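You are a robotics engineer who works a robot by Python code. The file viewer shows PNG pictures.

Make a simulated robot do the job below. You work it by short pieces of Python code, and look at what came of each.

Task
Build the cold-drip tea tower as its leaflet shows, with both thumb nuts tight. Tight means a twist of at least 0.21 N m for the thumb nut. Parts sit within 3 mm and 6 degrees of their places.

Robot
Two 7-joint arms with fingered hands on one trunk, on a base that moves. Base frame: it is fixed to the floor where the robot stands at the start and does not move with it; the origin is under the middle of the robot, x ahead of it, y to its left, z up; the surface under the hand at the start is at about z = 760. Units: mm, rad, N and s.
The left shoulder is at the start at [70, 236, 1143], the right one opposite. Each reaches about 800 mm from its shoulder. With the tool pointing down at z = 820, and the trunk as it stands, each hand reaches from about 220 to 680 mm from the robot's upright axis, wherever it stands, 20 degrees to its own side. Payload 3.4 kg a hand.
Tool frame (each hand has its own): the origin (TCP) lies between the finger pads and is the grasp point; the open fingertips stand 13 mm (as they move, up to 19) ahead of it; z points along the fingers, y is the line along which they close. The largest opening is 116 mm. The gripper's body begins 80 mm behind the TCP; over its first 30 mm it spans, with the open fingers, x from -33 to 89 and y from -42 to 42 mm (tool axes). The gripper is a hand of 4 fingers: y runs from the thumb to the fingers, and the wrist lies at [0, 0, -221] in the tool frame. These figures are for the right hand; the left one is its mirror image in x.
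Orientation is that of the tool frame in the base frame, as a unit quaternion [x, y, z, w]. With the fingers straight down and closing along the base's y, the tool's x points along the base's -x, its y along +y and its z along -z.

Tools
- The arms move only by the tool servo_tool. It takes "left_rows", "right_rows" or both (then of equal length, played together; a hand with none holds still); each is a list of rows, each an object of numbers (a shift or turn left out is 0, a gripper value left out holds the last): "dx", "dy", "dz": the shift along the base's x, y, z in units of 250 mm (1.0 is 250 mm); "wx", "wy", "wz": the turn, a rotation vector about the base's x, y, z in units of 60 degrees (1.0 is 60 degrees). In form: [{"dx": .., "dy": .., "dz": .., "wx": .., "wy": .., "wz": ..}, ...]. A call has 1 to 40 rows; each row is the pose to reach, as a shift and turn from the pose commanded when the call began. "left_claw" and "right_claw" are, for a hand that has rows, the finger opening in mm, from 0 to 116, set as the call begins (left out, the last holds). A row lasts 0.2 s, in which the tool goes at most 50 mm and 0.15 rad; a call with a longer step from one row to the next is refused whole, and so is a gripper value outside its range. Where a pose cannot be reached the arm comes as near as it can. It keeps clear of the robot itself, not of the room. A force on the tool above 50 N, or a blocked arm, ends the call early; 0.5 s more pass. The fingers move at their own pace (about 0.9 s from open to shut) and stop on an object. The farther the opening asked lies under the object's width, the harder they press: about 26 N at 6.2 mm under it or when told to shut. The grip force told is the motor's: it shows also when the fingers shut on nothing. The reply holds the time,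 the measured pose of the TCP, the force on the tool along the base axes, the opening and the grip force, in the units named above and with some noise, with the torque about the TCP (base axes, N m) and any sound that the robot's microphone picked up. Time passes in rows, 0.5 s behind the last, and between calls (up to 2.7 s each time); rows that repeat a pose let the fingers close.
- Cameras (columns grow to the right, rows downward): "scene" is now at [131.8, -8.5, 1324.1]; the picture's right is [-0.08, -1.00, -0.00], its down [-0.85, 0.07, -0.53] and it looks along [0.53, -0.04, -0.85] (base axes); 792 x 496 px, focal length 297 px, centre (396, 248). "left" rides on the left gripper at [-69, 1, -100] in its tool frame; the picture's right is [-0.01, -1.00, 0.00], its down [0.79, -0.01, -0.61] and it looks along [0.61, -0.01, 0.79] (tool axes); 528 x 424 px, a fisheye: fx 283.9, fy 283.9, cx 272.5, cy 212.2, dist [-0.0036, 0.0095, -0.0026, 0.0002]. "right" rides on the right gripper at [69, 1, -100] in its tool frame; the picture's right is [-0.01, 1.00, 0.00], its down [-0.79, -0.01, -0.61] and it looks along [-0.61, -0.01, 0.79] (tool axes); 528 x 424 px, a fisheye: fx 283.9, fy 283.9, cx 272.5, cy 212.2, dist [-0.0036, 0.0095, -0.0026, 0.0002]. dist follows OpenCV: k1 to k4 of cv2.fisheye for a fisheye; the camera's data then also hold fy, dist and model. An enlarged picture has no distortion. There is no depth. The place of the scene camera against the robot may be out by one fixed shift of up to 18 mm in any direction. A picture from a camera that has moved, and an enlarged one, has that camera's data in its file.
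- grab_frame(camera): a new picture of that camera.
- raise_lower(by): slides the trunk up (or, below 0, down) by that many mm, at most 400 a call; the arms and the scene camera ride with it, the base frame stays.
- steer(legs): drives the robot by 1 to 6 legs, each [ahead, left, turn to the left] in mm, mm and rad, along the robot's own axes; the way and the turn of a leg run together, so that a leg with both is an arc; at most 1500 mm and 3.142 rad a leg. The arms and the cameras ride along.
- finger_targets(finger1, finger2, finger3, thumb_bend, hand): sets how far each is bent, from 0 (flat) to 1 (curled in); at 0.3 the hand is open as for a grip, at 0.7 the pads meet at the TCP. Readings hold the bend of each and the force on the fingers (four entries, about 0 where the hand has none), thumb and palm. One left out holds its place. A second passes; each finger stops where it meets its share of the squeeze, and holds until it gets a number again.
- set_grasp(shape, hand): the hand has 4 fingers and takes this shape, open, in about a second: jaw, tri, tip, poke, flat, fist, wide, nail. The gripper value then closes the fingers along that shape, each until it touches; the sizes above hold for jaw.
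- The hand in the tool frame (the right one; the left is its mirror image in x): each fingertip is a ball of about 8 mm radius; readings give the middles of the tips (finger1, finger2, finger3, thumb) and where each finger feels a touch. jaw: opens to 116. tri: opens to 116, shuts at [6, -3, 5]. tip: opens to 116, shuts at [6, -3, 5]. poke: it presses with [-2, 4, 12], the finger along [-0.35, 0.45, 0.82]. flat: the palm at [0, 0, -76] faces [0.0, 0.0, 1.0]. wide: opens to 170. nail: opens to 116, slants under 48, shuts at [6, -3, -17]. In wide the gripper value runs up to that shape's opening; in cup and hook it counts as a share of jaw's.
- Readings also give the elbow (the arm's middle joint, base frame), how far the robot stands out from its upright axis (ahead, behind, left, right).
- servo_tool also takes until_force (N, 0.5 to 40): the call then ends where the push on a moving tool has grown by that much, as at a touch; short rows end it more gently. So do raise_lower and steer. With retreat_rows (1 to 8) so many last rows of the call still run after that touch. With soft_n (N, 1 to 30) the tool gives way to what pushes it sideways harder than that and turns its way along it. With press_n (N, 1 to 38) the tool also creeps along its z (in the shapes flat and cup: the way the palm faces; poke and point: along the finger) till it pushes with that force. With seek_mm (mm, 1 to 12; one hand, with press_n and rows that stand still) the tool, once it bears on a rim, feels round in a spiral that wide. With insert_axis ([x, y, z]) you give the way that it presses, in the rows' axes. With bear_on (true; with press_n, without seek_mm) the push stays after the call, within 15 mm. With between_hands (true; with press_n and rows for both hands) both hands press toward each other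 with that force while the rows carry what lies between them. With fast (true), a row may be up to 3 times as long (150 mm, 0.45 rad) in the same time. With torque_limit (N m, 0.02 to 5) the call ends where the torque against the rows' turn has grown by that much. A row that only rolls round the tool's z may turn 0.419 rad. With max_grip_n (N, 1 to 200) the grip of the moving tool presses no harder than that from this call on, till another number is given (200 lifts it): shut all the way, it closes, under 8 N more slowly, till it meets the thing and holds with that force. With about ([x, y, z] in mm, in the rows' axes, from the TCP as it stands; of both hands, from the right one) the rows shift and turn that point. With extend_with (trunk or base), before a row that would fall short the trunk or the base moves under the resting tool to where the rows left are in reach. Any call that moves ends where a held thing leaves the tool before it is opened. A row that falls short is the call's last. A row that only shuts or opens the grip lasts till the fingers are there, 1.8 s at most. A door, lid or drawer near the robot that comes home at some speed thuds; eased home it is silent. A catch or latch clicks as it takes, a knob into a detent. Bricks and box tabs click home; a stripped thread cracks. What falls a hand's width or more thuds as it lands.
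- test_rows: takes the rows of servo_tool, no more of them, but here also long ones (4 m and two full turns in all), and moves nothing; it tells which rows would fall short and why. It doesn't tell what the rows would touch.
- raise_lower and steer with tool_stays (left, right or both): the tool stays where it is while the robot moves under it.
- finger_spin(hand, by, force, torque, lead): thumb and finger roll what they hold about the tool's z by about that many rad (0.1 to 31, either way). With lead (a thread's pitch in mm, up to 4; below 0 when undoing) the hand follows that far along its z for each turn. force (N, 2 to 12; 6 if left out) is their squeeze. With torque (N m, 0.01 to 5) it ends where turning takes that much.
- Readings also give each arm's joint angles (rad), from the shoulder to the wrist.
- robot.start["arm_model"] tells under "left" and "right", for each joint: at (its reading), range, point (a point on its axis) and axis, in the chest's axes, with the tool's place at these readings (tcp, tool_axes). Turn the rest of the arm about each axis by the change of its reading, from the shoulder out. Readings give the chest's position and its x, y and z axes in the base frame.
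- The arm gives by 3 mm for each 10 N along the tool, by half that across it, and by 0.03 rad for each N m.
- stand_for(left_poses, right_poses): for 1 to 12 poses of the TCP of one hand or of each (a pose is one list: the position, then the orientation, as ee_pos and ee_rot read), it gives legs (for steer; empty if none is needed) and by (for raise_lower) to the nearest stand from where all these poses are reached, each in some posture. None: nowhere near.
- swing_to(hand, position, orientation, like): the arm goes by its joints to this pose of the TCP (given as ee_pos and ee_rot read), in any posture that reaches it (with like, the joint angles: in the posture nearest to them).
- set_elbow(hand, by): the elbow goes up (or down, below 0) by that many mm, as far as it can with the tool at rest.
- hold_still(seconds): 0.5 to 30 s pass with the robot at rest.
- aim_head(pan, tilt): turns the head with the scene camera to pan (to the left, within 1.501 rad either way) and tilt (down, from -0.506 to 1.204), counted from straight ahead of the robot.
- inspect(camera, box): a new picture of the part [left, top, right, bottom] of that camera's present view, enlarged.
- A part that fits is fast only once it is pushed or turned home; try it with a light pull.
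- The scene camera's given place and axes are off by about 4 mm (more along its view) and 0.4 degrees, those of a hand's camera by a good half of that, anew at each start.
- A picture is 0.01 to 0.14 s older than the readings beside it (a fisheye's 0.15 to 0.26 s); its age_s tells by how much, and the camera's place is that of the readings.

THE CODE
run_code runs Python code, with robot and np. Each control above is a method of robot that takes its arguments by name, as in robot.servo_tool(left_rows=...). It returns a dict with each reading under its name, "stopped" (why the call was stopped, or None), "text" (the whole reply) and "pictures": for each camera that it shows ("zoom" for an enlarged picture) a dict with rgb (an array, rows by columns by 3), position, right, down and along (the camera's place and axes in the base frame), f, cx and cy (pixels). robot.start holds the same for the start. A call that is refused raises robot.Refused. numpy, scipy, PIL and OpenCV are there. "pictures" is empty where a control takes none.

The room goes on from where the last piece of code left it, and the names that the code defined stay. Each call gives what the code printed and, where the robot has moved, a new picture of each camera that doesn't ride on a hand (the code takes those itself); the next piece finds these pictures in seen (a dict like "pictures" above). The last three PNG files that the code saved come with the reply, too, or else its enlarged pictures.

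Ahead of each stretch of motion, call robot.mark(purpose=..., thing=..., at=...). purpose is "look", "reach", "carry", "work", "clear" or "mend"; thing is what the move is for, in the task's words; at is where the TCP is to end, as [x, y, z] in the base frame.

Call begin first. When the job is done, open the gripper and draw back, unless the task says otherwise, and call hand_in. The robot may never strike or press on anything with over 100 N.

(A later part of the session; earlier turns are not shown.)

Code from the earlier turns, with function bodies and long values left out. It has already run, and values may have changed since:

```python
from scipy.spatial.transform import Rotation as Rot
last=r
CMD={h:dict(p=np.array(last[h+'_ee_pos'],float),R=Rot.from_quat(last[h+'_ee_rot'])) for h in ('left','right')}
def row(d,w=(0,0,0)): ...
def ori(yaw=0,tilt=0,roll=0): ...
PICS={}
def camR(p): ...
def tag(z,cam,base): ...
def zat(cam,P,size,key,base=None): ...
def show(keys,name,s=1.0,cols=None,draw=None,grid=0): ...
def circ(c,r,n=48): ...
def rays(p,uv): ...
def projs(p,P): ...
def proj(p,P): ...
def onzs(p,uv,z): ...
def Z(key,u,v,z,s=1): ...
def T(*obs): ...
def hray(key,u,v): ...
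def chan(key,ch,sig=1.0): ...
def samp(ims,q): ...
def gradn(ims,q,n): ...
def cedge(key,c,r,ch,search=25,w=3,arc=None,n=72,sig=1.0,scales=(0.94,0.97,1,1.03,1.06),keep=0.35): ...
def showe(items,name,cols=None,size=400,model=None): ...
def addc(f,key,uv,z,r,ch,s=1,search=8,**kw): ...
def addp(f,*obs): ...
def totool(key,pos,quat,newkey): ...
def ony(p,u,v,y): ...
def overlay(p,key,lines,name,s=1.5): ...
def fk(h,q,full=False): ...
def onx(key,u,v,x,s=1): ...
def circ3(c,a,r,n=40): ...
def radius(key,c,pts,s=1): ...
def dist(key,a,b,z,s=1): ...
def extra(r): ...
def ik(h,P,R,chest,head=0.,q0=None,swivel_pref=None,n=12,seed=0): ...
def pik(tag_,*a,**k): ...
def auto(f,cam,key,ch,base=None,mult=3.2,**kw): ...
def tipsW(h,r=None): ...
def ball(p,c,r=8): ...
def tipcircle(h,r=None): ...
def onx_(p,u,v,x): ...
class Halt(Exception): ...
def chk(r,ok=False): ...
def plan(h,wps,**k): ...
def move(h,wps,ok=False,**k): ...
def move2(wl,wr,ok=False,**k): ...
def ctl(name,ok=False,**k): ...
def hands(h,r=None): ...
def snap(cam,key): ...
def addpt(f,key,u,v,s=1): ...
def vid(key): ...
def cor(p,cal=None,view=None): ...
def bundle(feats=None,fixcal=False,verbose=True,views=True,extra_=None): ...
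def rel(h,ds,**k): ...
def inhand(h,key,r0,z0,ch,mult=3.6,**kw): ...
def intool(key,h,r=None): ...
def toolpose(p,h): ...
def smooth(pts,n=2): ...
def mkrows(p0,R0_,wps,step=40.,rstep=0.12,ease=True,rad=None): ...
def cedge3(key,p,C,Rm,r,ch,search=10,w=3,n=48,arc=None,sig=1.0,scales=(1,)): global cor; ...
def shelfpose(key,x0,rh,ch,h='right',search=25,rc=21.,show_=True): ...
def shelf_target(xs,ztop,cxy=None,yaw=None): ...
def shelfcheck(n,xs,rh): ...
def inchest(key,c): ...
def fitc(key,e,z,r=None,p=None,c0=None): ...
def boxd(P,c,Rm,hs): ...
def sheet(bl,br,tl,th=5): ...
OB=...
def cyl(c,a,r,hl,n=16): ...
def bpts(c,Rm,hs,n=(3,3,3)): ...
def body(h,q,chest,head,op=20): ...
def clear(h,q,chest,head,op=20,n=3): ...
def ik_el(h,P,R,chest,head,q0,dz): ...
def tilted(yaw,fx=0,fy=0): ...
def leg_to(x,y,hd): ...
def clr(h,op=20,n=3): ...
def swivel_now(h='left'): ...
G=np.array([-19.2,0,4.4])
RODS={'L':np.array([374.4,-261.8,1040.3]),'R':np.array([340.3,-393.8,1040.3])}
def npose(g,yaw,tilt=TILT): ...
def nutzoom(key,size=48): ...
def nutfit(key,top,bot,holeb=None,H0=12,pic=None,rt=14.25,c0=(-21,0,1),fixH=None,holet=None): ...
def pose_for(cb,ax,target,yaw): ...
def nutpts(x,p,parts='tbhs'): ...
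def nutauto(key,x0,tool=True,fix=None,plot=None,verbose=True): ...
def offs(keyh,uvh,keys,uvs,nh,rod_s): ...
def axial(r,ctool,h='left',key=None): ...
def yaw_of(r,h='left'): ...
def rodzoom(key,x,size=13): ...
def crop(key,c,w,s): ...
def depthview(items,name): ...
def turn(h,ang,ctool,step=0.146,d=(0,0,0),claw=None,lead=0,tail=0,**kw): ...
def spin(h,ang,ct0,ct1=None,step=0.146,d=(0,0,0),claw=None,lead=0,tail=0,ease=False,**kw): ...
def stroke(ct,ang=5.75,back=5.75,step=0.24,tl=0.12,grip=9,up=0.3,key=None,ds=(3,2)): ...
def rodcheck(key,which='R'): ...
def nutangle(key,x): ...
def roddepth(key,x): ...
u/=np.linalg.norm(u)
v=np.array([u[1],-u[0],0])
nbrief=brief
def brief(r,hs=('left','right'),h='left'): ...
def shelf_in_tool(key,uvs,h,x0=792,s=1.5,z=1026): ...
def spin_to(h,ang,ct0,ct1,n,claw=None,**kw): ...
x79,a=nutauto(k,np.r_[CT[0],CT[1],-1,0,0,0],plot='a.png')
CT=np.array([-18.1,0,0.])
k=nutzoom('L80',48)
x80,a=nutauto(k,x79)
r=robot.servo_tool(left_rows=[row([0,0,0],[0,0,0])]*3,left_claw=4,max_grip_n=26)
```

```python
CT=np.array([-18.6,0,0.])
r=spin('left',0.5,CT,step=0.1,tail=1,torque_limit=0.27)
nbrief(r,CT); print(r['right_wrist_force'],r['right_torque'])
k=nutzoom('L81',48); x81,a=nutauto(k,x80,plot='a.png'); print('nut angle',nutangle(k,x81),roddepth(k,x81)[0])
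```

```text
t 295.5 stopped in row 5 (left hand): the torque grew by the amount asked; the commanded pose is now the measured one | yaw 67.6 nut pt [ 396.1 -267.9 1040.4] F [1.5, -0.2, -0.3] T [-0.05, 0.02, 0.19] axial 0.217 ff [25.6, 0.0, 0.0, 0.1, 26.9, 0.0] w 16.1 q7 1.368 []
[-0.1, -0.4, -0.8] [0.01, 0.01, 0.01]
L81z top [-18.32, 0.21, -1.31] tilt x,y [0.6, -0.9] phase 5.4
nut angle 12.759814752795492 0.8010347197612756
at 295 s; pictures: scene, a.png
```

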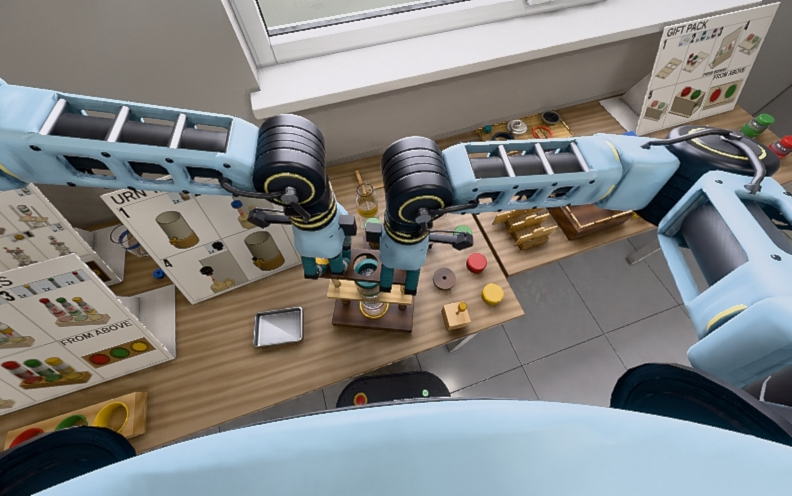

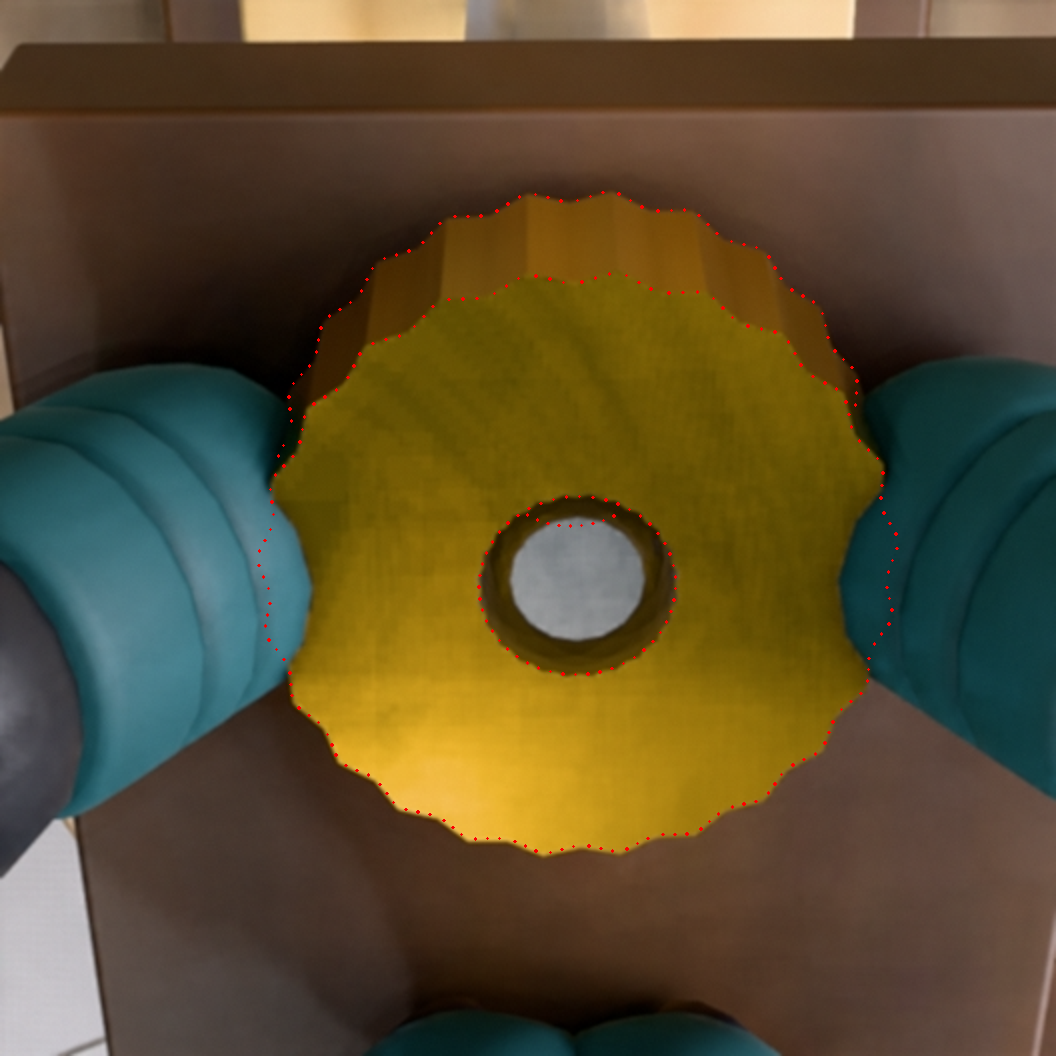

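```python
CT=np.array([-18.4,0.1,0.])
r=spin('left',0.3,CT,step=0.1,tail=1,torque_limit=0.15)
nbrief(r,CT); print(r['right_wrist_force'],r['right_torque'],[l for l in r['text'].split('\n') if not l.startswith(('left_','right_'))][:3])
k=nutzoom('L82',48); x82,a=nutauto(k,x81); print('nut angle',nutangle(k,x82),roddepth(k,x82)[0])
```

```text
t 296.5 None | yaw 50.6 nut pt [ 399.1 -264.  1040.4] F [6.5, 8.9, 0.2] T [0.04, -0.01, 0.26] axial 0.249 ff [23.3, 0.1, 0.1, 0.0, 27.6, 0.0] w 16.0 q7 1.08 []
[-2.8, -4.7, -0.6] [0.03, -0.01, 0.0] ['time: 296.5', "left joints allow a turn about the tool's z of: [4.014, -1.92]", 'trunk travel left (down, up): [-811.0, 129.0]']
L82z top [-13.55, -0.2, 14.77] tilt x,y [-0.5, -10.0] phase 6.0
nut angle 0.31829660902822354 8.808643389297092
at 297 s; pictures: scene, 756_zoom.png
```

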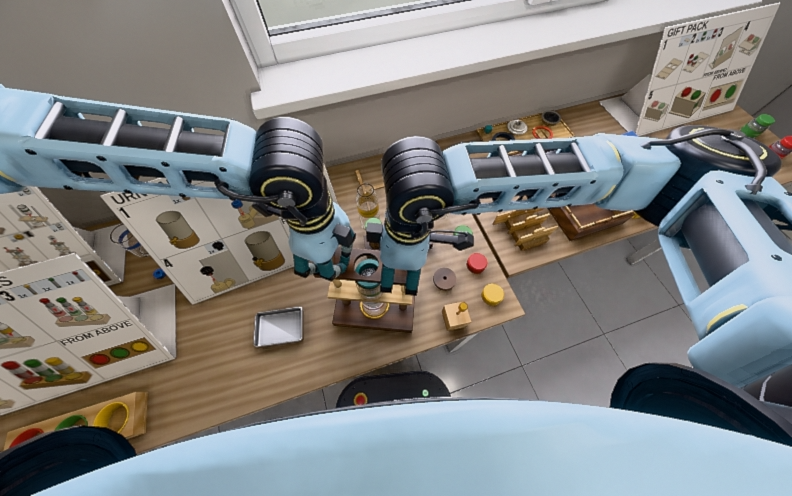

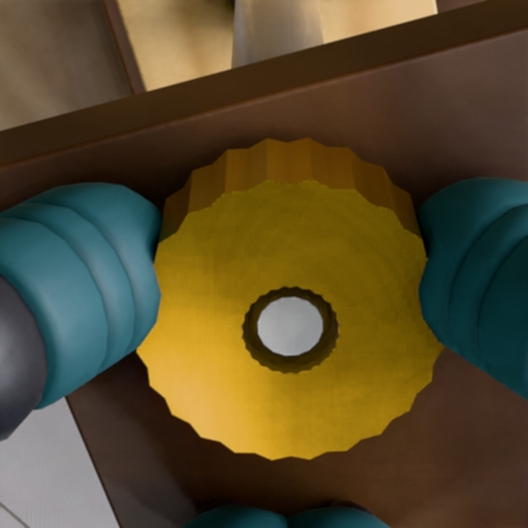

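```python
robot.mark(purpose='clear',thing='first thumb nut',at=[385,-282,1085])
r=robot.servo_tool(left_rows=[row([0,0,0],[0,0,0])]*2,left_claw=46,max_grip_n=9); last.update(r)
nbrief(r,CT); print(r['left_fingertips'],r['right_mean force'],r['right_finger forces'],r['right_ee_pos'])
k=nutzoom('L83',70); 
xs=[nutauto(k,np.r_[x0,0,-1.2,0,0,0],verbose=False)[0] for x0 in (-14,-17,-20)]
print(np.round(xs,2).tolist())
show([k],'a.png',1.5)
```

```text
t 297.9 None | yaw 50.1 nut pt [ 395.1 -266.9 1040.8] F [2.18, 2.45, -0.1] T [-0.01, 0.0, -0.01] axial -0.008 ff [0.1, 0.0, 0.1, 0.0, 0.0, 0.0] w 45.6 q7 1.075 []
[[-18.8, 31.1, 6.2], [18.7, 31.3, 5.2], [19.2, -31.3, 4.9], [-18.2, -31.0, 5.1]] [-0.03, -1.06, -0.11] [13.8, 13.3, 13.6, 0.0, 13.9, 0.1] [348.8, -383.4, 1024.0]
[[-19.09, 0.29, -1.46, 0.01, -0.01, 0.32], [-19.06, 0.29, -1.39, 0.01, -0.01, 0.06], [-19.07, 0.29, -1.41, 0.01, -0.01, 0.06]]
at 298 s; pictures: scene, a.png
```

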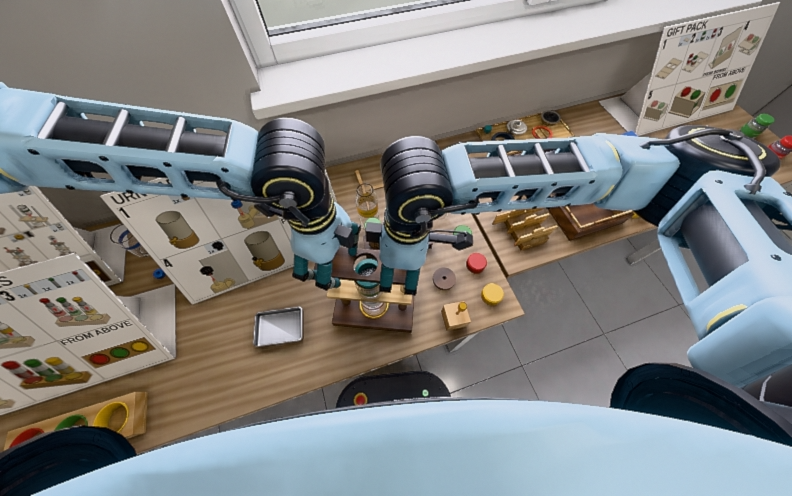

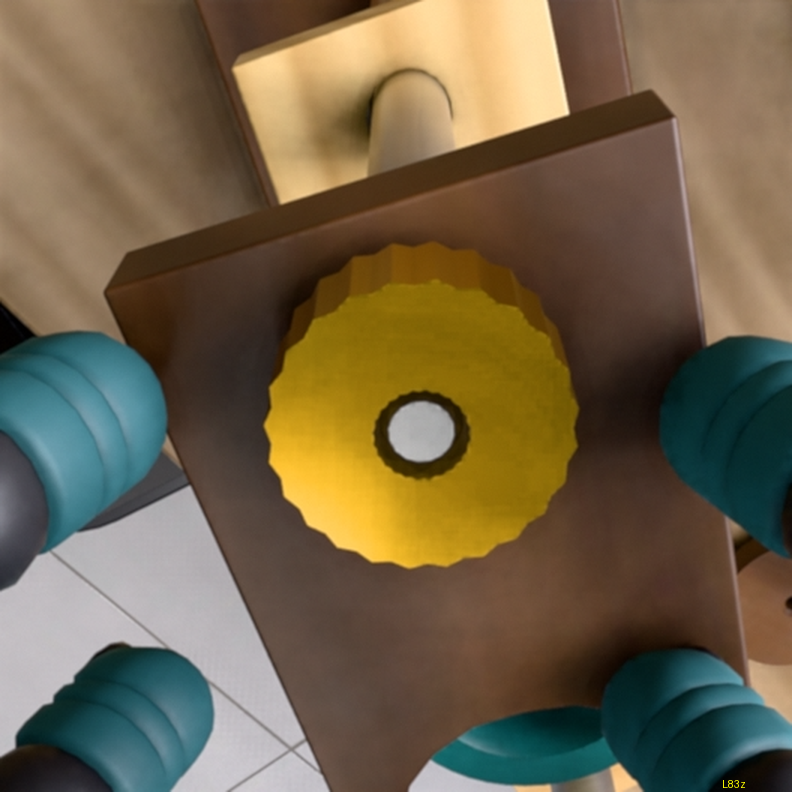

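```python
x83=xs[1]; print('nut angle',nutangle('L83z',x83),roddepth('L83z',x83)[0])
chC=np.array([235.1,-324.5,1303.4]); qC=np.array([1.253,0.576,-2.185,1.018,-1.381,0.763,0.658])
res=[]
for yaw in (80,90,100,110):
    for tl in (16,20,24,28):
        P,R=npose([787,-201.7,770.3],yaw,tl)
        for s in (25,35,45):
            q,e1,e2=ik_el('left',P,R,chC,-0.21,qC,s); c=clear('left',q,chC,-0.21,op=40,n=3)
            res.append((c[0][0],yaw,tl,s,round(e1,1),round(e2),c))
for x_ in sorted(res,key=lambda t:-t[0])[:14]: print(x_)
print([x_ for x_ in res if x_[1]==90 and x_[3]==35])
print(swivel_now())
```

```text
nut angle 13.518322173825254 0.7941368354970587
(6, 110, 24, 35, np.float64(0.0), 35, [(6, 'fingers', 'supportR'), (9, 'forearm', 'urn leaflet'), (16, 'palm', 'supportR')])
(6, 110, 24, 45, np.float64(0.0), 45, [(6, 'fingers', 'supportR'), (16, 'palm', 'supportR'), (17, 'forearm', 'urn leaflet')])
(5, 100, 16, 25, np.float64(0.0), 25, [(5, 'fingers', 'supportR'), (15, 'forearm', 'urn leaflet'), (15, 'palm', 'supportR')])
(5, 100, 16, 35, np.float64(0.0), 35, [(5, 'fingers', 'supportR'), (15, 'palm', 'supportR'), (16, 'wrist', 'sill')])
(5, 100, 16, 45, np.float64(0.0), 45, [(5, 'fingers', 'supportR'), (13, 'wrist', 'sill'), (15, 'palm', 'supportR')])
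(5, 110, 20, 25, np.float64(0.0), 25, [(5, 'fingers', 'supportR'), (6, 'forearm', 'urn leaflet'), (17, 'palm', 'supportR')])
(5, 110, 20, 35, np.float64(0.0), 35, [(5, 'fingers', 'supportR'), (11, 'forearm', 'urn leaflet'), (17, 'palm', 'supportR')])
(5, 110, 20, 45, np.float64(0.0), 45, [(5, 'fingers', 'supportR'), (17, 'forearm', 'urn leaflet'), (17, 'palm', 'supportR')])
(4, 110, 16, 25, np.float64(0.0), 25, [(4, 'fingers', 'supportR'), (9, 'forearm', 'urn leaflet'), (15, 'palm', 'supportR')])
(4, 110, 16, 35, np.float64(0.0), 35, [(4, 'fingers', 'supportR'), (14, 'forearm', 'urn leaflet'), (15, 'palm', 'supportR')])
(4, 110, 16, 45, np.float64(0.0), 45, [(4, 'fingers', 'supportR'), (15, 'palm', 'supportR'), (18, 'fingers', 'wall')])
(3, 110, 24, 25, np.float64(0.0), 25, [(3, 'forearm', 'urn leaflet'), (6, 'fingers', 'supportR'), (16, 'palm', 'supportR')])
(2, 80, 24, 25, np.float64(0.0), 25, [(2, 'fingers', 'supportR'), (15, 'palm', 'supportR'), (15, 'wrist', 'sill')])
(2, 80, 24, 35, np.float64(0.0), 35, [(2, 'fingers', 'supportR'), (13, 'wrist', 'sill'), (15, 'palm', 'supportR')])
[(-3, 90, 16, 35, np.float64(0.0), 35, [(-3, 'fingers', 'supportR'), (6, 'wrist', 'sill'), (10, 'palm', 'supportR')]), (1, 90, 20, 35, np.float64(0.0), 35, [(1, 'fingers', 'supportR'), (7, 'wrist', 'sill'), (10, 'palm', 'supportR')]), (0, 90, 24, 35, np.float64(0.0), 35, [(0, 'fingers', 'supportR'), (12, 'palm', 'supportR'), (20, 'wrist', 'sill')]), (0, 90, 28, 35, np.float64(0.0), 35, [(0, 'fingers', 'supportR'), (16, 'palm', 'supportR'), (19, 'forearm', 'urn leaflet')])]
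(np.float64(0.010231563414124567), 14)
at 298 s; pictures: none, as the robot has not moved
```

```python
c_,A_,h_=OB['supportR']
cs=np.array([[sx,sy,sz] for sx in(-1,1) for sy in (0,) for sz in (-1,1)])*h_@A_.T+c_
B=np.concatenate([np.linspace(cs[i],cs[j],30) for i,j in [(0,1),(1,3),(3,2),(2,0)]])
print(cs,[k for k in PICS if k[:3] in('L43','L44','L45','L46')])
show(['L45','L46'],'a.png',1.5,grid=50,draw=[(B,(255,0,0))])
show(['L52','L47'],'b.png',1.5,grid=50,draw=[(B,(255,0,0))])
```

```text
[[ 585.4 -239.7  760. ]
 [ 585.4 -239.7  880. ]
 [ 734.6 -224.3  760. ]
 [ 734.6 -224.3  880. ]] ['L43', 'L43g', 'L43r', 'L45', 'L46', 'L46n1', 'L46n2']
at 298 s; pictures: a.png, b.png
```

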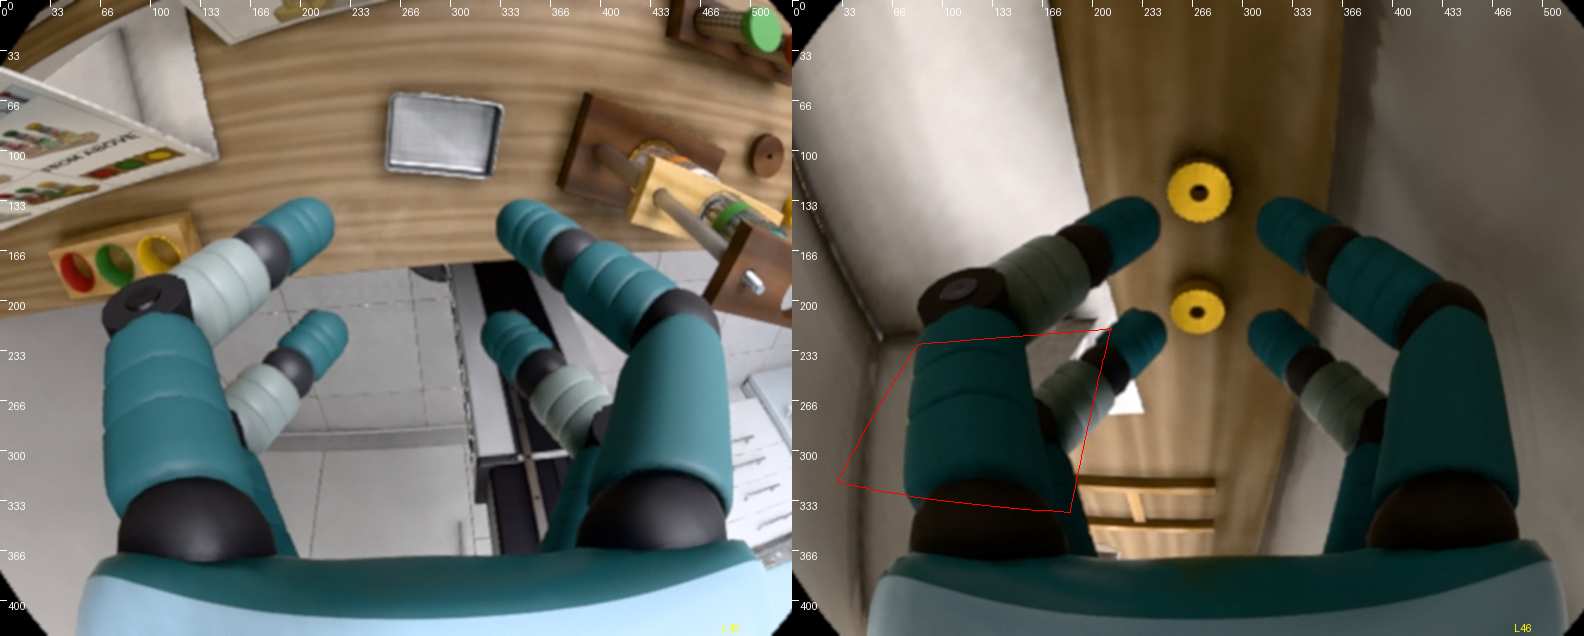

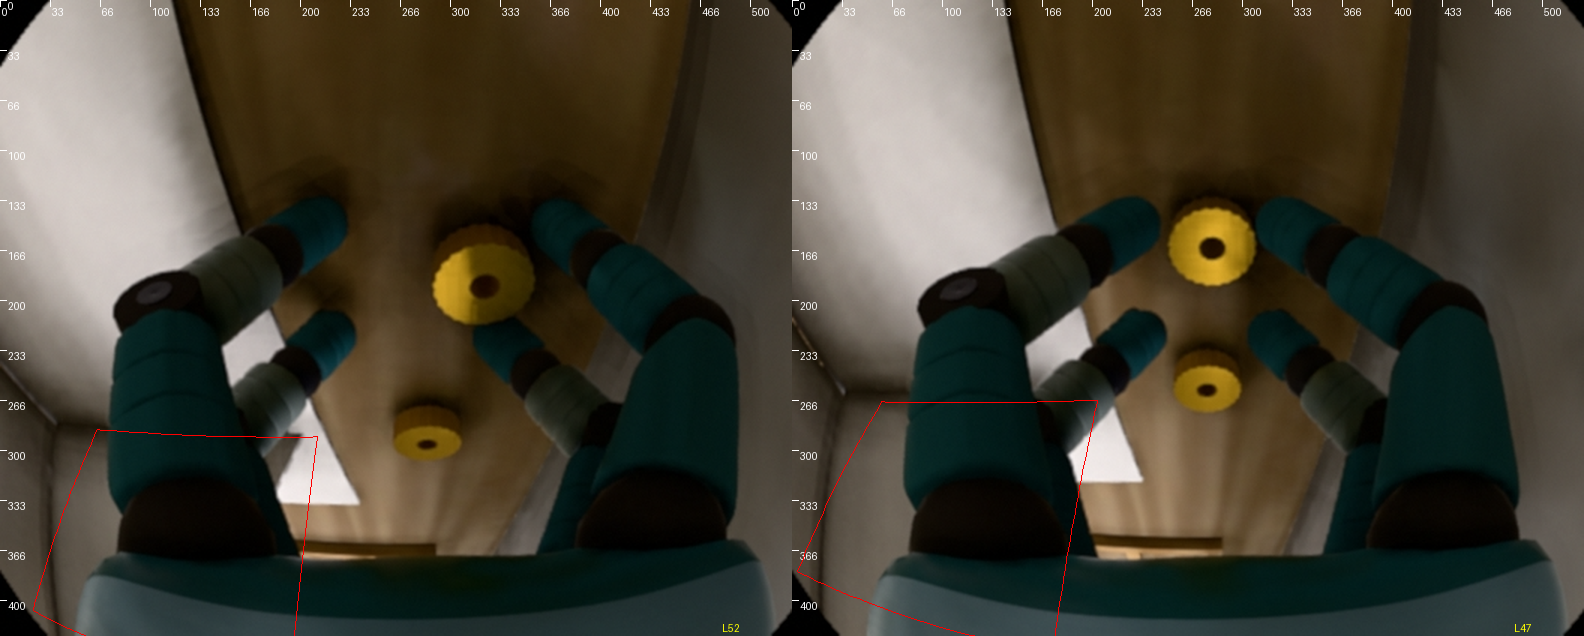

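```python
print(Z('L52',301/1.5,435/1.5,762),Z('L46',(1097-792)/1.5,321/1.5,762))
def onplane(key,uu,vv,P0,n):
    A=Z(key,uu,vv,760); Bp=Z(key,uu,vv,800); d=Bp-A; t=((P0-A)@n)/(d@n); return A+t*d
n_=np.array([-0.103,0.995,0]); P0=Z('L52',301/1.5,435/1.5,762)
for key,a,b in [('L52',288,461),('L52',277,487),('L46',1083-792,340),('L46',1073-792,358)]:
    print(onplane(key,a/1.5,b/1.5,P0,n_))
```

```text
[ 727.4 -220.5  762. ] [ 727.7 -217.3  762. ]
[ 723.2 -221.   776.5]
[ 720.  -221.3  790.2]
[ 721.2 -221.2  774.9]
[ 718.6 -221.5  789.9]
at 298 s; pictures: none, as the robot has not moved
```

```python
ez=np.array([-0.285,-0.03,1.0]); ez/=np.linalg.norm(ez); ey=n_/np.linalg.norm(n_); ex=np.cross(ey,ez); ex/=np.linalg.norm(ex); ey=np.cross(ez,ex)
OB['supportR']=(np.array([727.5,-220.5,762])+ez*90-ex*40,np.c_[ex,ey,ez],np.array([40,3,90.]))
cT=(RODS['L']+RODS['R'])/2
OB['tower']=(np.array([cT[0],cT[1],900.]),np.c_[v,u,[0,0,1.]],np.array([30,86,141.]))
res=[]
for yaw in (84,90,96,102):
    for tl in (18,21,24,27):
        P,R=npose([787,-201.7,770.3],yaw,tl)
        for s in (30,36,44):
            q,e1,e2=ik_el('left',P,R,chC,-0.21,qC,s); c=clear('left',q,chC,-0.21,op=40,n=3)
            res.append((c[0][0],yaw,tl,s,round(e1,1),round(e2),c))
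for x_ in sorted(res,key=lambda t:-t[0])[:12]: print(x_)
```

```text
(18, 90, 27, 30, np.float64(0.0), 30, [(18, 'fingers', 'supportR'), (19, 'forearm', 'urn leaflet'), (24, 'fingers', 'wall')])
(18, 90, 27, 36, np.float64(0.0), 36, [(18, 'fingers', 'supportR'), (21, 'forearm', 'urn leaflet'), (24, 'fingers', 'wall')])
(18, 90, 27, 44, np.float64(0.0), 44, [(18, 'fingers', 'supportR'), (23, 'forearm', 'urn leaflet'), (24, 'fingers', 'wall')])
(18, 96, 24, 30, np.float64(0.0), 30, [(18, 'fingers', 'supportR'), (22, 'fingers', 'wall'), (22, 'forearm', 'urn leaflet')])
(18, 96, 24, 36, np.float64(0.0), 36, [(18, 'fingers', 'supportR'), (22, 'fingers', 'wall'), (22, 'wrist', 'sill')])
(18, 96, 24, 44, np.float64(0.0), 44, [(18, 'fingers', 'supportR'), (22, 'fingers', 'wall'), (23, 'wrist', 'sill')])
(18, 96, 27, 36, np.float64(0.0), 36, [(18, 'fingers', 'supportR'), (18, 'forearm', 'urn leaflet'), (23, 'fingers', 'wall')])
(18, 96, 27, 44, np.float64(0.0), 44, [(18, 'fingers', 'supportR'), (19, 'forearm', 'urn leaflet'), (23, 'fingers', 'wall')])
(17, 90, 24, 30, np.float64(0.0), 30, [(17, 'fingers', 'supportR'), (19, 'wrist', 'sill'), (24, 'fingers', 'wall')])
(17, 90, 24, 36, np.float64(0.0), 36, [(17, 'fingers', 'supportR'), (21, 'wrist', 'sill'), (24, 'fingers', 'wall')])
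(17, 90, 24, 44, np.float64(0.0), 44, [(17, 'fingers', 'supportR'), (21, 'wrist', 'sill'), (24, 'fingers', 'wall')])
(16, 84, 24, 30, np.float64(0.0), 30, [(16, 'fingers', 'supportR'), (19, 'wrist', 'sill'), (22, 'fingers', 'wall')])
at 298 s; pictures: none, as the robot has not moved
```

```python
PL=CMD['left']['p'].copy(); RL=CMD['left']['R']; PR=CMD['right']['p'].copy(); RRc=CMD['right']['R']
robot.mark(purpose='clear',thing='dark shelf and first thumb nut',at=[586,-76,1076])
r=robot.servo_tool(right_rows=[row([0,0,0],[0,0,0])],right_claw=80,max_grip_n=16); last.update(r); print(r['time'],r['right_finger forces'],r['right_grip_width'])
assert r['right_grip_width']>70
move2([(PL+[0,0,30],RL),(np.array([430,-220,1090.]),ori(66)),(np.array([586,-76,1078.]),ori(95))],
      [(PR+[0,0,30],RRc),(PR-60*u+[0,0,60],RRc),(np.array([345,-590,1100.]),ori(80))],lclaw=40,rclaw=44)
snap('scene','S84'); zat('scene',RODS['R'],40,'S84r'); e=cedge('S84r',RODS['R'],2.9,'lum',search=25); print(fitc('S84r',e,1040.3,None))
zat('scene',RODS['L'],50,'S84l'); e=cedge('S84l',RODS['L'],2.9,'lum',search=25); print(fitc('S84l',e,1040.3,None))
zat('scene',[370,-330,910],300,'S84z'); show(['S84z'],'a.png',1.9)
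```

```text
299.1 [0.0, 0.0, 0.1, 0.1, 0.1, 0.0] 80.2
t 301.6 stopped: None
  left pos [584.8, -75.8, 1078.6] rot [0.735, -0.678, 0.001, -0.001] F [0.5, 0.2, -0.4] T [0.0, -0.02, -0.02] w 39.4 ff [0.0, 0.1, 0.0, 0.1, 0.0, 0.0] elbow [355.1, 121.7, 1338.6]
  right pos [347.4, -590.0, 1098.1] rot [-0.644, 0.765, 0.001, -0.002] F [-0.3, 0.6, 0.3] T [-0.02, -0.02, 0.0] w 42.6 ff [0.1, 0.1, 0.0, 0.0, 0.0, 0.1] elbow [120.2, -793.2, 1281.7]
  base [39.0, -282.0, -0.211] chest [38.8, -281.4, 1300.9]
   > left joints allow a turn about the tool's z of: [3.84, -2.094]
   > right joints allow a turn about the tool's z of: [1.92, -4.014]
   > left joints allow a turn about the tool's z of: [3.84, -2.094]
   > right joints allow a turn about the tool's z of: [1.92, -4.014]
(array([ 343.8, -392.5, 1040.3,    3. ]), 0.03)
(array([ 396.7, -266.9, 1040.3,    3. ]), 0.02)
at 302 s; pictures: scene, a.png
```

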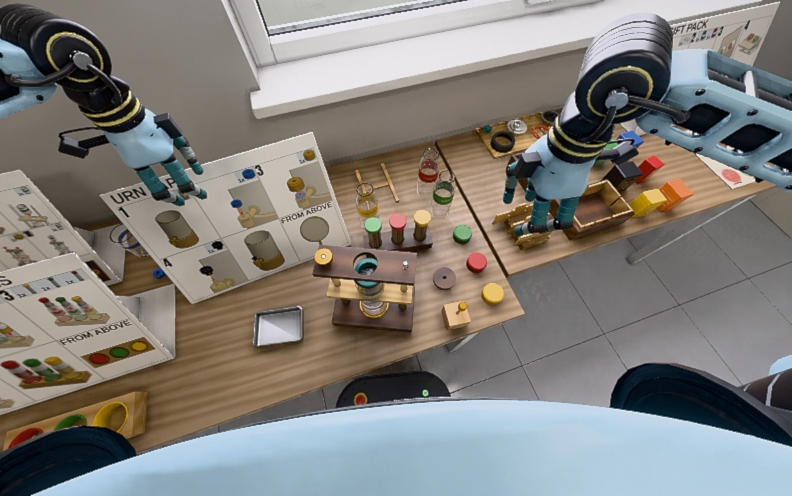

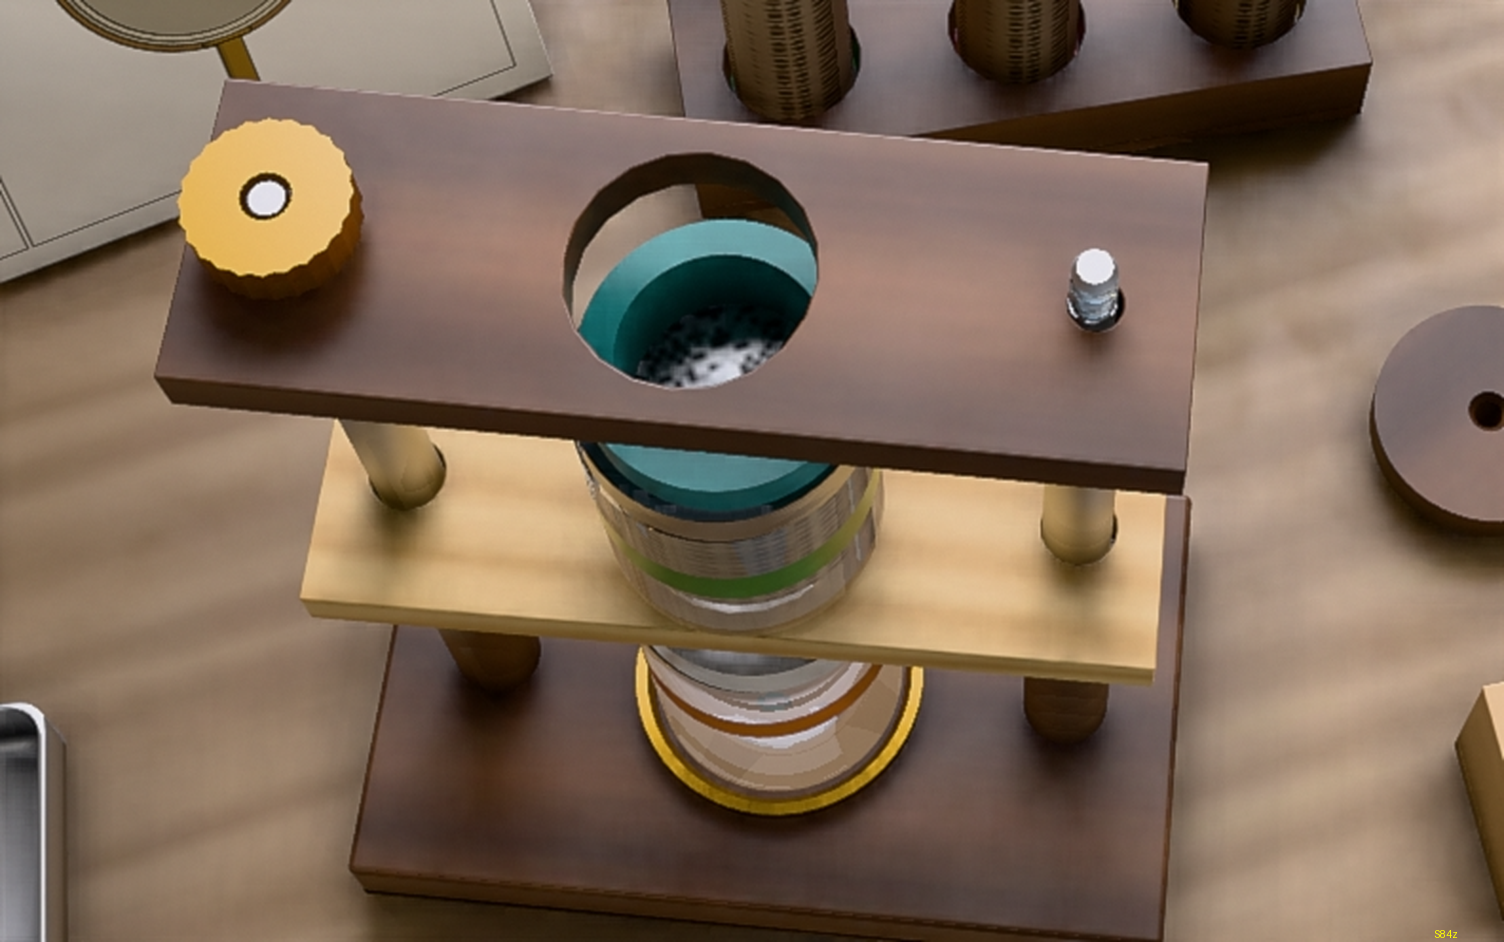

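```python
RODS['R']=np.array([343.8,-392.5,1040.3]); RODS['L']=np.array([396.7,-266.9,1040.3])
u=(RODS['L']-RODS['R']); u/=np.linalg.norm(u); v=np.array([u[1],-u[0],0])
N2=np.array([787,-201.7,770.3])
P2,R2=npose(N2,95,23)
robot.mark(purpose='reach',thing='second thumb nut',at=[float(x) for x in P2.round(1)])
ctl('steer',legs=[[194,0,0]])
ch=np.array(last['chest position']); hd=last['robot x, y, heading'][2]; q0=np.array(last['left_joint angles'])
sw=swivel_now(); print(sw)
p=snap('left','L85'); print(toolpose(p,'left')[0])
WP=[([785,-118,1000],0),([785,-125,920],3),([786,-160,850],13),([787,-197,800],22),(N2,23)]
for g,tl in WP:
    P,R=npose(g,95,tl)
    for s in (12,22,32):
        q,e1,e2=ik_el('left',P,R,ch,hd,q0,s); print(g,tl,s,round(e1,1),clear('left',q,ch,hd,op=40,n=3))
```

```text
t 303.9 stopped: None
  left pos [779.3, -115.6, 1077.6] rot [0.735, -0.678, 0.001, -0.002] F [0.3, 0.2, -0.6] T [0.01, 0.0, 0.0] w 39.4 ff [0.0, 0.1, 0.1, 0.0, 0.1, 0.1] elbow [545.4, 82.1, 1336.0]
  right pos [542.2, -632.1, 1097.3] rot [-0.644, 0.765, 0.001, -0.003] F [-0.7, 0.4, 0.3] T [0.0, -0.01, 0.02] w 42.8 ff [0.1, 0.0, 0.1, 0.0, 0.1, 0.0] elbow [314.7, -834.2, 1279.4]
  base [229.5, -321.4, -0.212] chest [233.6, -322.1, 1302.3]
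(np.float64(0.009762332230215609), 10)
[ 781.6 -115.8 1077.3]
[785, -118, 1000] 0 12 0.0 [(22, 'fingers', 'sill'), (22, 'fingers', 'wall'), (37, 'wrist', 'wall')]
[785, -118, 1000] 0 22 0.0 [(22, 'fingers', 'sill'), (22, 'fingers', 'wall'), (38, 'fingers', 'urn leaflet')]
[785, -118, 1000] 0 32 0.0 [(22, 'fingers', 'sill'), (22, 'fingers', 'wall'), (38, 'fingers', 'urn leaflet')]
[785, -125, 920] 3 12 0.0 [(15, 'palm', 'sill'), (18, 'camera', 'sill'), (18, 'fingers', 'sill')]
[785, -125, 920] 3 22 0.0 [(15, 'palm', 'sill'), (18, 'camera', 'sill'), (18, 'fingers', 'sill')]
[785, -125, 920] 3 32 0.0 [(15, 'palm', 'sill'), (18, 'camera', 'sill'), (18, 'fingers', 'sill')]
[786, -160, 850] 13 12 0.0 [(12, 'palm', 'sill'), (18, 'neck', 'sill'), (22, 'fingers', 'wall')]
[786, -160, 850] 13 22 0.0 [(12, 'palm', 'sill'), (18, 'neck', 'sill'), (22, 'fingers', 'wall')]
[786, -160, 850] 13 32 0.0 [(12, 'palm', 'sill'), (18, 'neck', 'sill'), (22, 'fingers', 'wall')]
[787, -197, 800] 22 12 0.0 [(22, 'fingers', 'wall'), (23, 'wrist', 'sill'), (25, 'neck', 'sill')]
[787, -197, 800] 22 22 0.0 [(21, 'wrist', 'sill'), (22, 'fingers', 'wall'), (25, 'neck', 'sill')]
[787, -197, 800] 22 32 0.0 [(19, 'wrist', 'sill'), (22, 'fingers', 'wall'), (25, 'neck', 'sill')]
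[ 787.  -201.7  770.3] 23 12 0.0 [(11, 'forearm', 'urn leaflet'), (18, 'fingers', 'supportR'), (20, 'wrist', 'sill')]
[ 787.  -201.7  770.3] 23 22 0.0 [(18, 'fingers', 'supportR'), (18, 'forearm', 'urn leaflet'), (19, 'wrist', 'sill')]
[ 787.  -201.7  770.3] 23 32 0.0 [(18, 'fingers', 'supportR'), (18, 'wrist', 'sill'), (22, 'fingers', 'wall')]
at 304 s; pictures: scene
```

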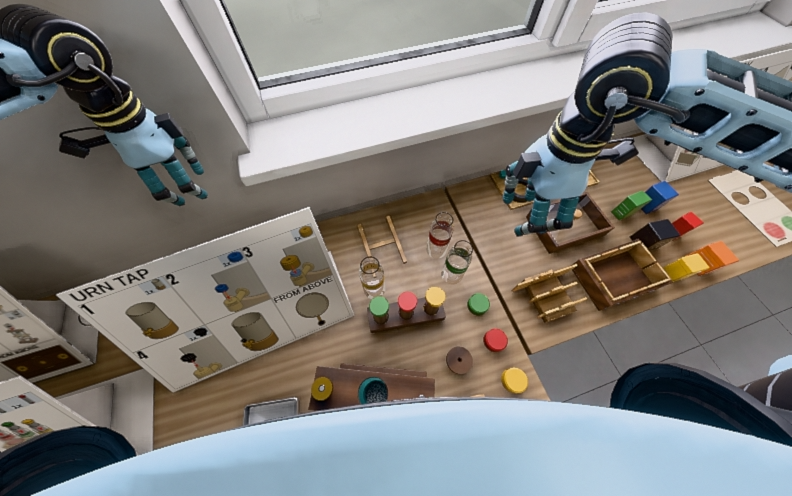

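```python
WP=[([783,-104,1000],0),([783,-108,900],2),([783,-135,842],10),([784,-190,806],22)]
wps=[npose(np.array(g)-[2,0,0],95,tl) for g,tl in WP]
worst=[]
prev=(CMD['left']['p'],CMD['left']['R'])
from scipy.spatial.transform import Slerp
for P,R in wps:
    for t in (0.33,0.66,1):
        Pi=prev[0]+(P-prev[0])*t+[2,0,0]; Ri=Slerp([0,1],Rot.concatenate([prev[1],R]))(t)
        q,e1,e2=ik_el('left',Pi,Ri,ch,hd,q0,5); worst.append(clear('left',q,ch,hd,op=40,n=1)[0])
    prev=(P,R)
print(worst)
assert min(w[0] for w in worst)>=15
move('left',wps,step=28,rstep=0.08,claw=40)
print(clr('left',op=40,n=4),swivel_now())
p=snap('left','L86'); tp,Rc=toolpose(p,'left'); print(tp,'G',tp+Rc@G)
zat('left',[787,-201.7,775],56,'L86z')
xb,ab=nutauto('L86z',np.r_[787,-201.7,775,0,0,0],tool=False,plot='b.png')
show(['L86'],'a.png',1.5)
```

```text
[(27, 'fingers', 'wall'), (26, 'fingers', 'wall'), (24, 'fingers', 'wall'), (25, 'fingers', 'wall'), (24, 'camera', 'sill'), (24, 'camera', 'sill'), (23, 'camera', 'sill'), (23, 'camera', 'sill'), (25, 'fingers', 'wall'), (25, 'fingers', 'wall'), (25, 'fingers', 'wall'), (25, 'fingers', 'wall')]
t 307.0 stopped: None
  left pos [783.3, -207.3, 819.1] rot [0.725, -0.662, 0.141, 0.13] F [-0.1, -0.3, -0.3] T [0.0, -0.02, 0.03] w 39.4 ff [0.1, 0.1, 0.1, 0.0, 0.0, 0.1] elbow [575.1, 17.4, 1204.5]
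  base [229.5, -321.4, -0.212] chest [231.7, -322.1, 1297.6]
   > left joints allow a turn about the tool's z of: [3.491, -2.793]
   > left joints allow a turn about the tool's z of: [3.491, -2.793]
[(26, 'fingers', 'supportR'), (26, 'fingers', 'wall'), (28, 'neck', 'sill'), (30, 'wrist', 'sill')] (np.float64(0.024668763248640646), 18)
[ 785.7 -205.7  818.9] G [ 784.2 -189.6  807.7]
L86z top [787.9, -201.11, 776.83] tilt x,y [-0.2, -0.6] phase 13.7
at 307 s; pictures: scene, b.png, a.png
```

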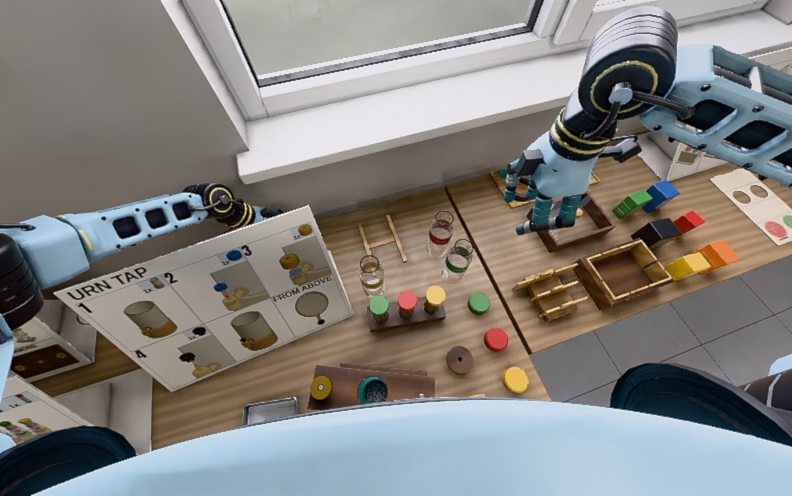

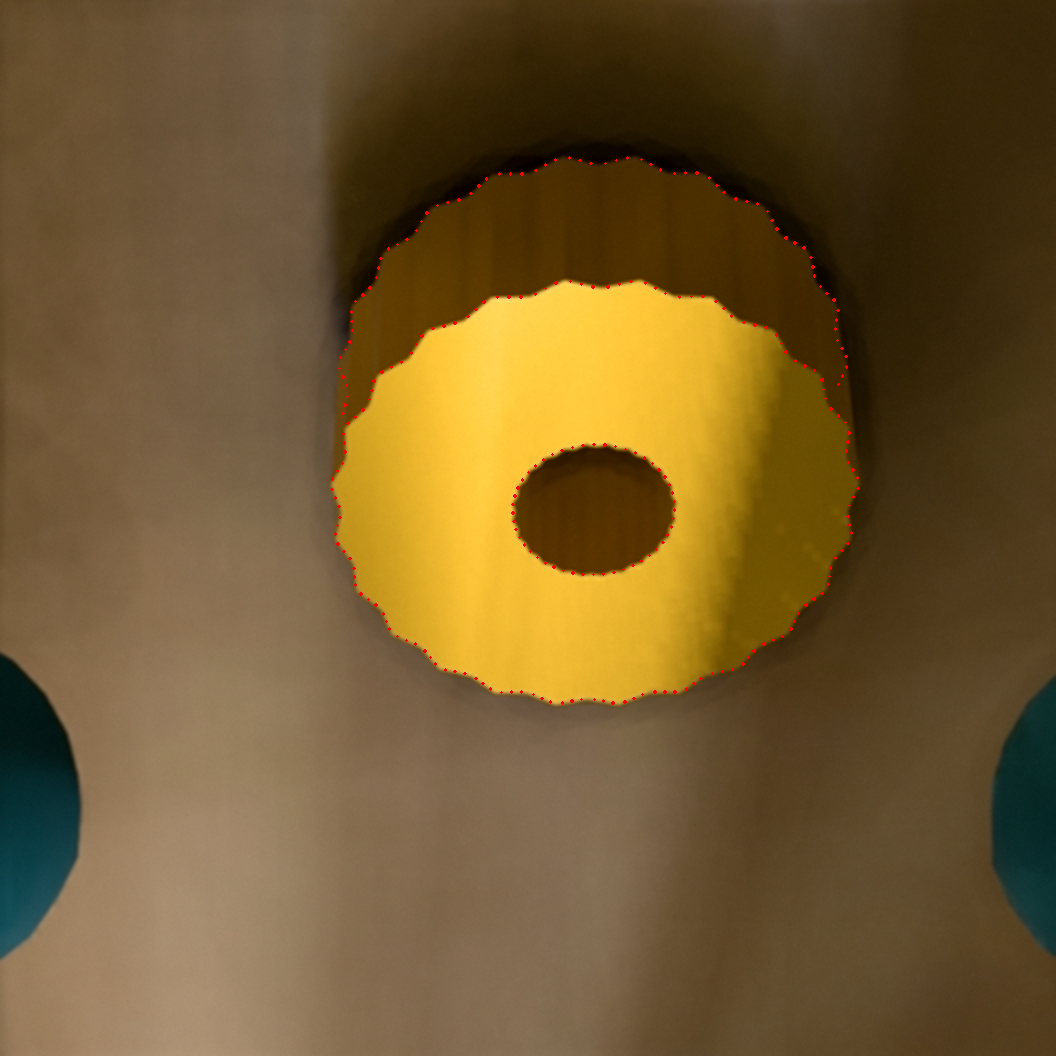

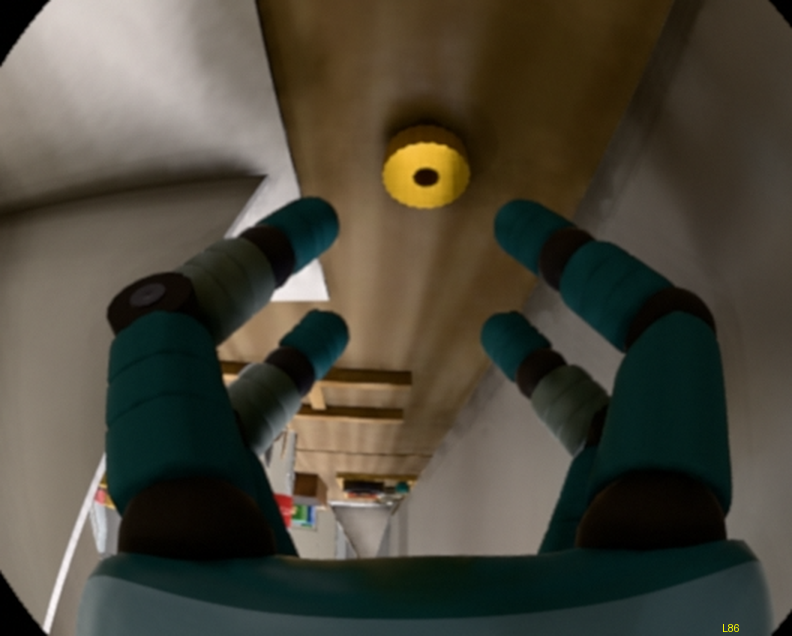

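```python
G2=np.array([-18.6,0,4.4])
sh=xb[:3]-[0,0,5.0]-(tp+Rc@G2); print(sh)
ch=np.array(last['chest position']); q0=np.array(last['left_joint angles'])
q,e1,e2=ik_el('left',tp+sh,CMD['left']['R'],ch,hd,q0,18); c=clear('left',q,ch,hd,op=40,n=4); print(c)
if c[0][0]>=13:
    rel('left',[sh*[0.8,0.8,0.55],sh],step=5,until_force=4,ok=True)
    print(clr('left',op=40,n=4),swivel_now())
    p=snap('left','L87'); tp,Rc=toolpose(p,'left'); zat('left',xb[:3],70,'L87z')
    xb2,ab=nutauto('L87z',xb,tool=False,plot='a.png'); print('nut centre in tool',Rc.T@(xb2[:3]-[0,0,5]-tp),'G',tp+Rc@G2)
```

```text
[  3.7 -10.9 -36.1]
[(15, 'forearm', 'urn leaflet'), (18, 'wrist', 'sill'), (19, 'fingers', 'supportR'), (21, 'fingers', 'wall')]
t 309.2 stopped: None
  left pos [786.5, -217.8, 781.7] rot [0.724, -0.662, 0.141, 0.13] F [0.1, 1.1, 1.0] T [0.0, -0.05, 0.03] w 39.4 ff [0.0, 0.1, 0.0, 0.0, 1.3, 0.0] elbow [575.3, -5.8, 1179.2]
  base [229.5, -321.4, -0.212] chest [231.7, -322.3, 1297.6]
   > left joints allow a turn about the tool's z of: [3.491, -2.967]
   > left joints allow a turn about the tool's z of: [3.491, -2.967]
[(13, 'forearm', 'urn leaflet'), (18, 'fingers', 'supportR'), (20, 'wrist', 'sill'), (23, 'fingers', 'wall')] (np.float64(0.04052111970786432), 18)
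L87z top [787.87, -201.66, 775.38] tilt x,y [0.3, -0.2] phase 13.7
nut centre in tool [-20.1  -0.7   5.3] G [ 787.3 -202.8  771.8]
at 309 s; pictures: scene, a.png
```

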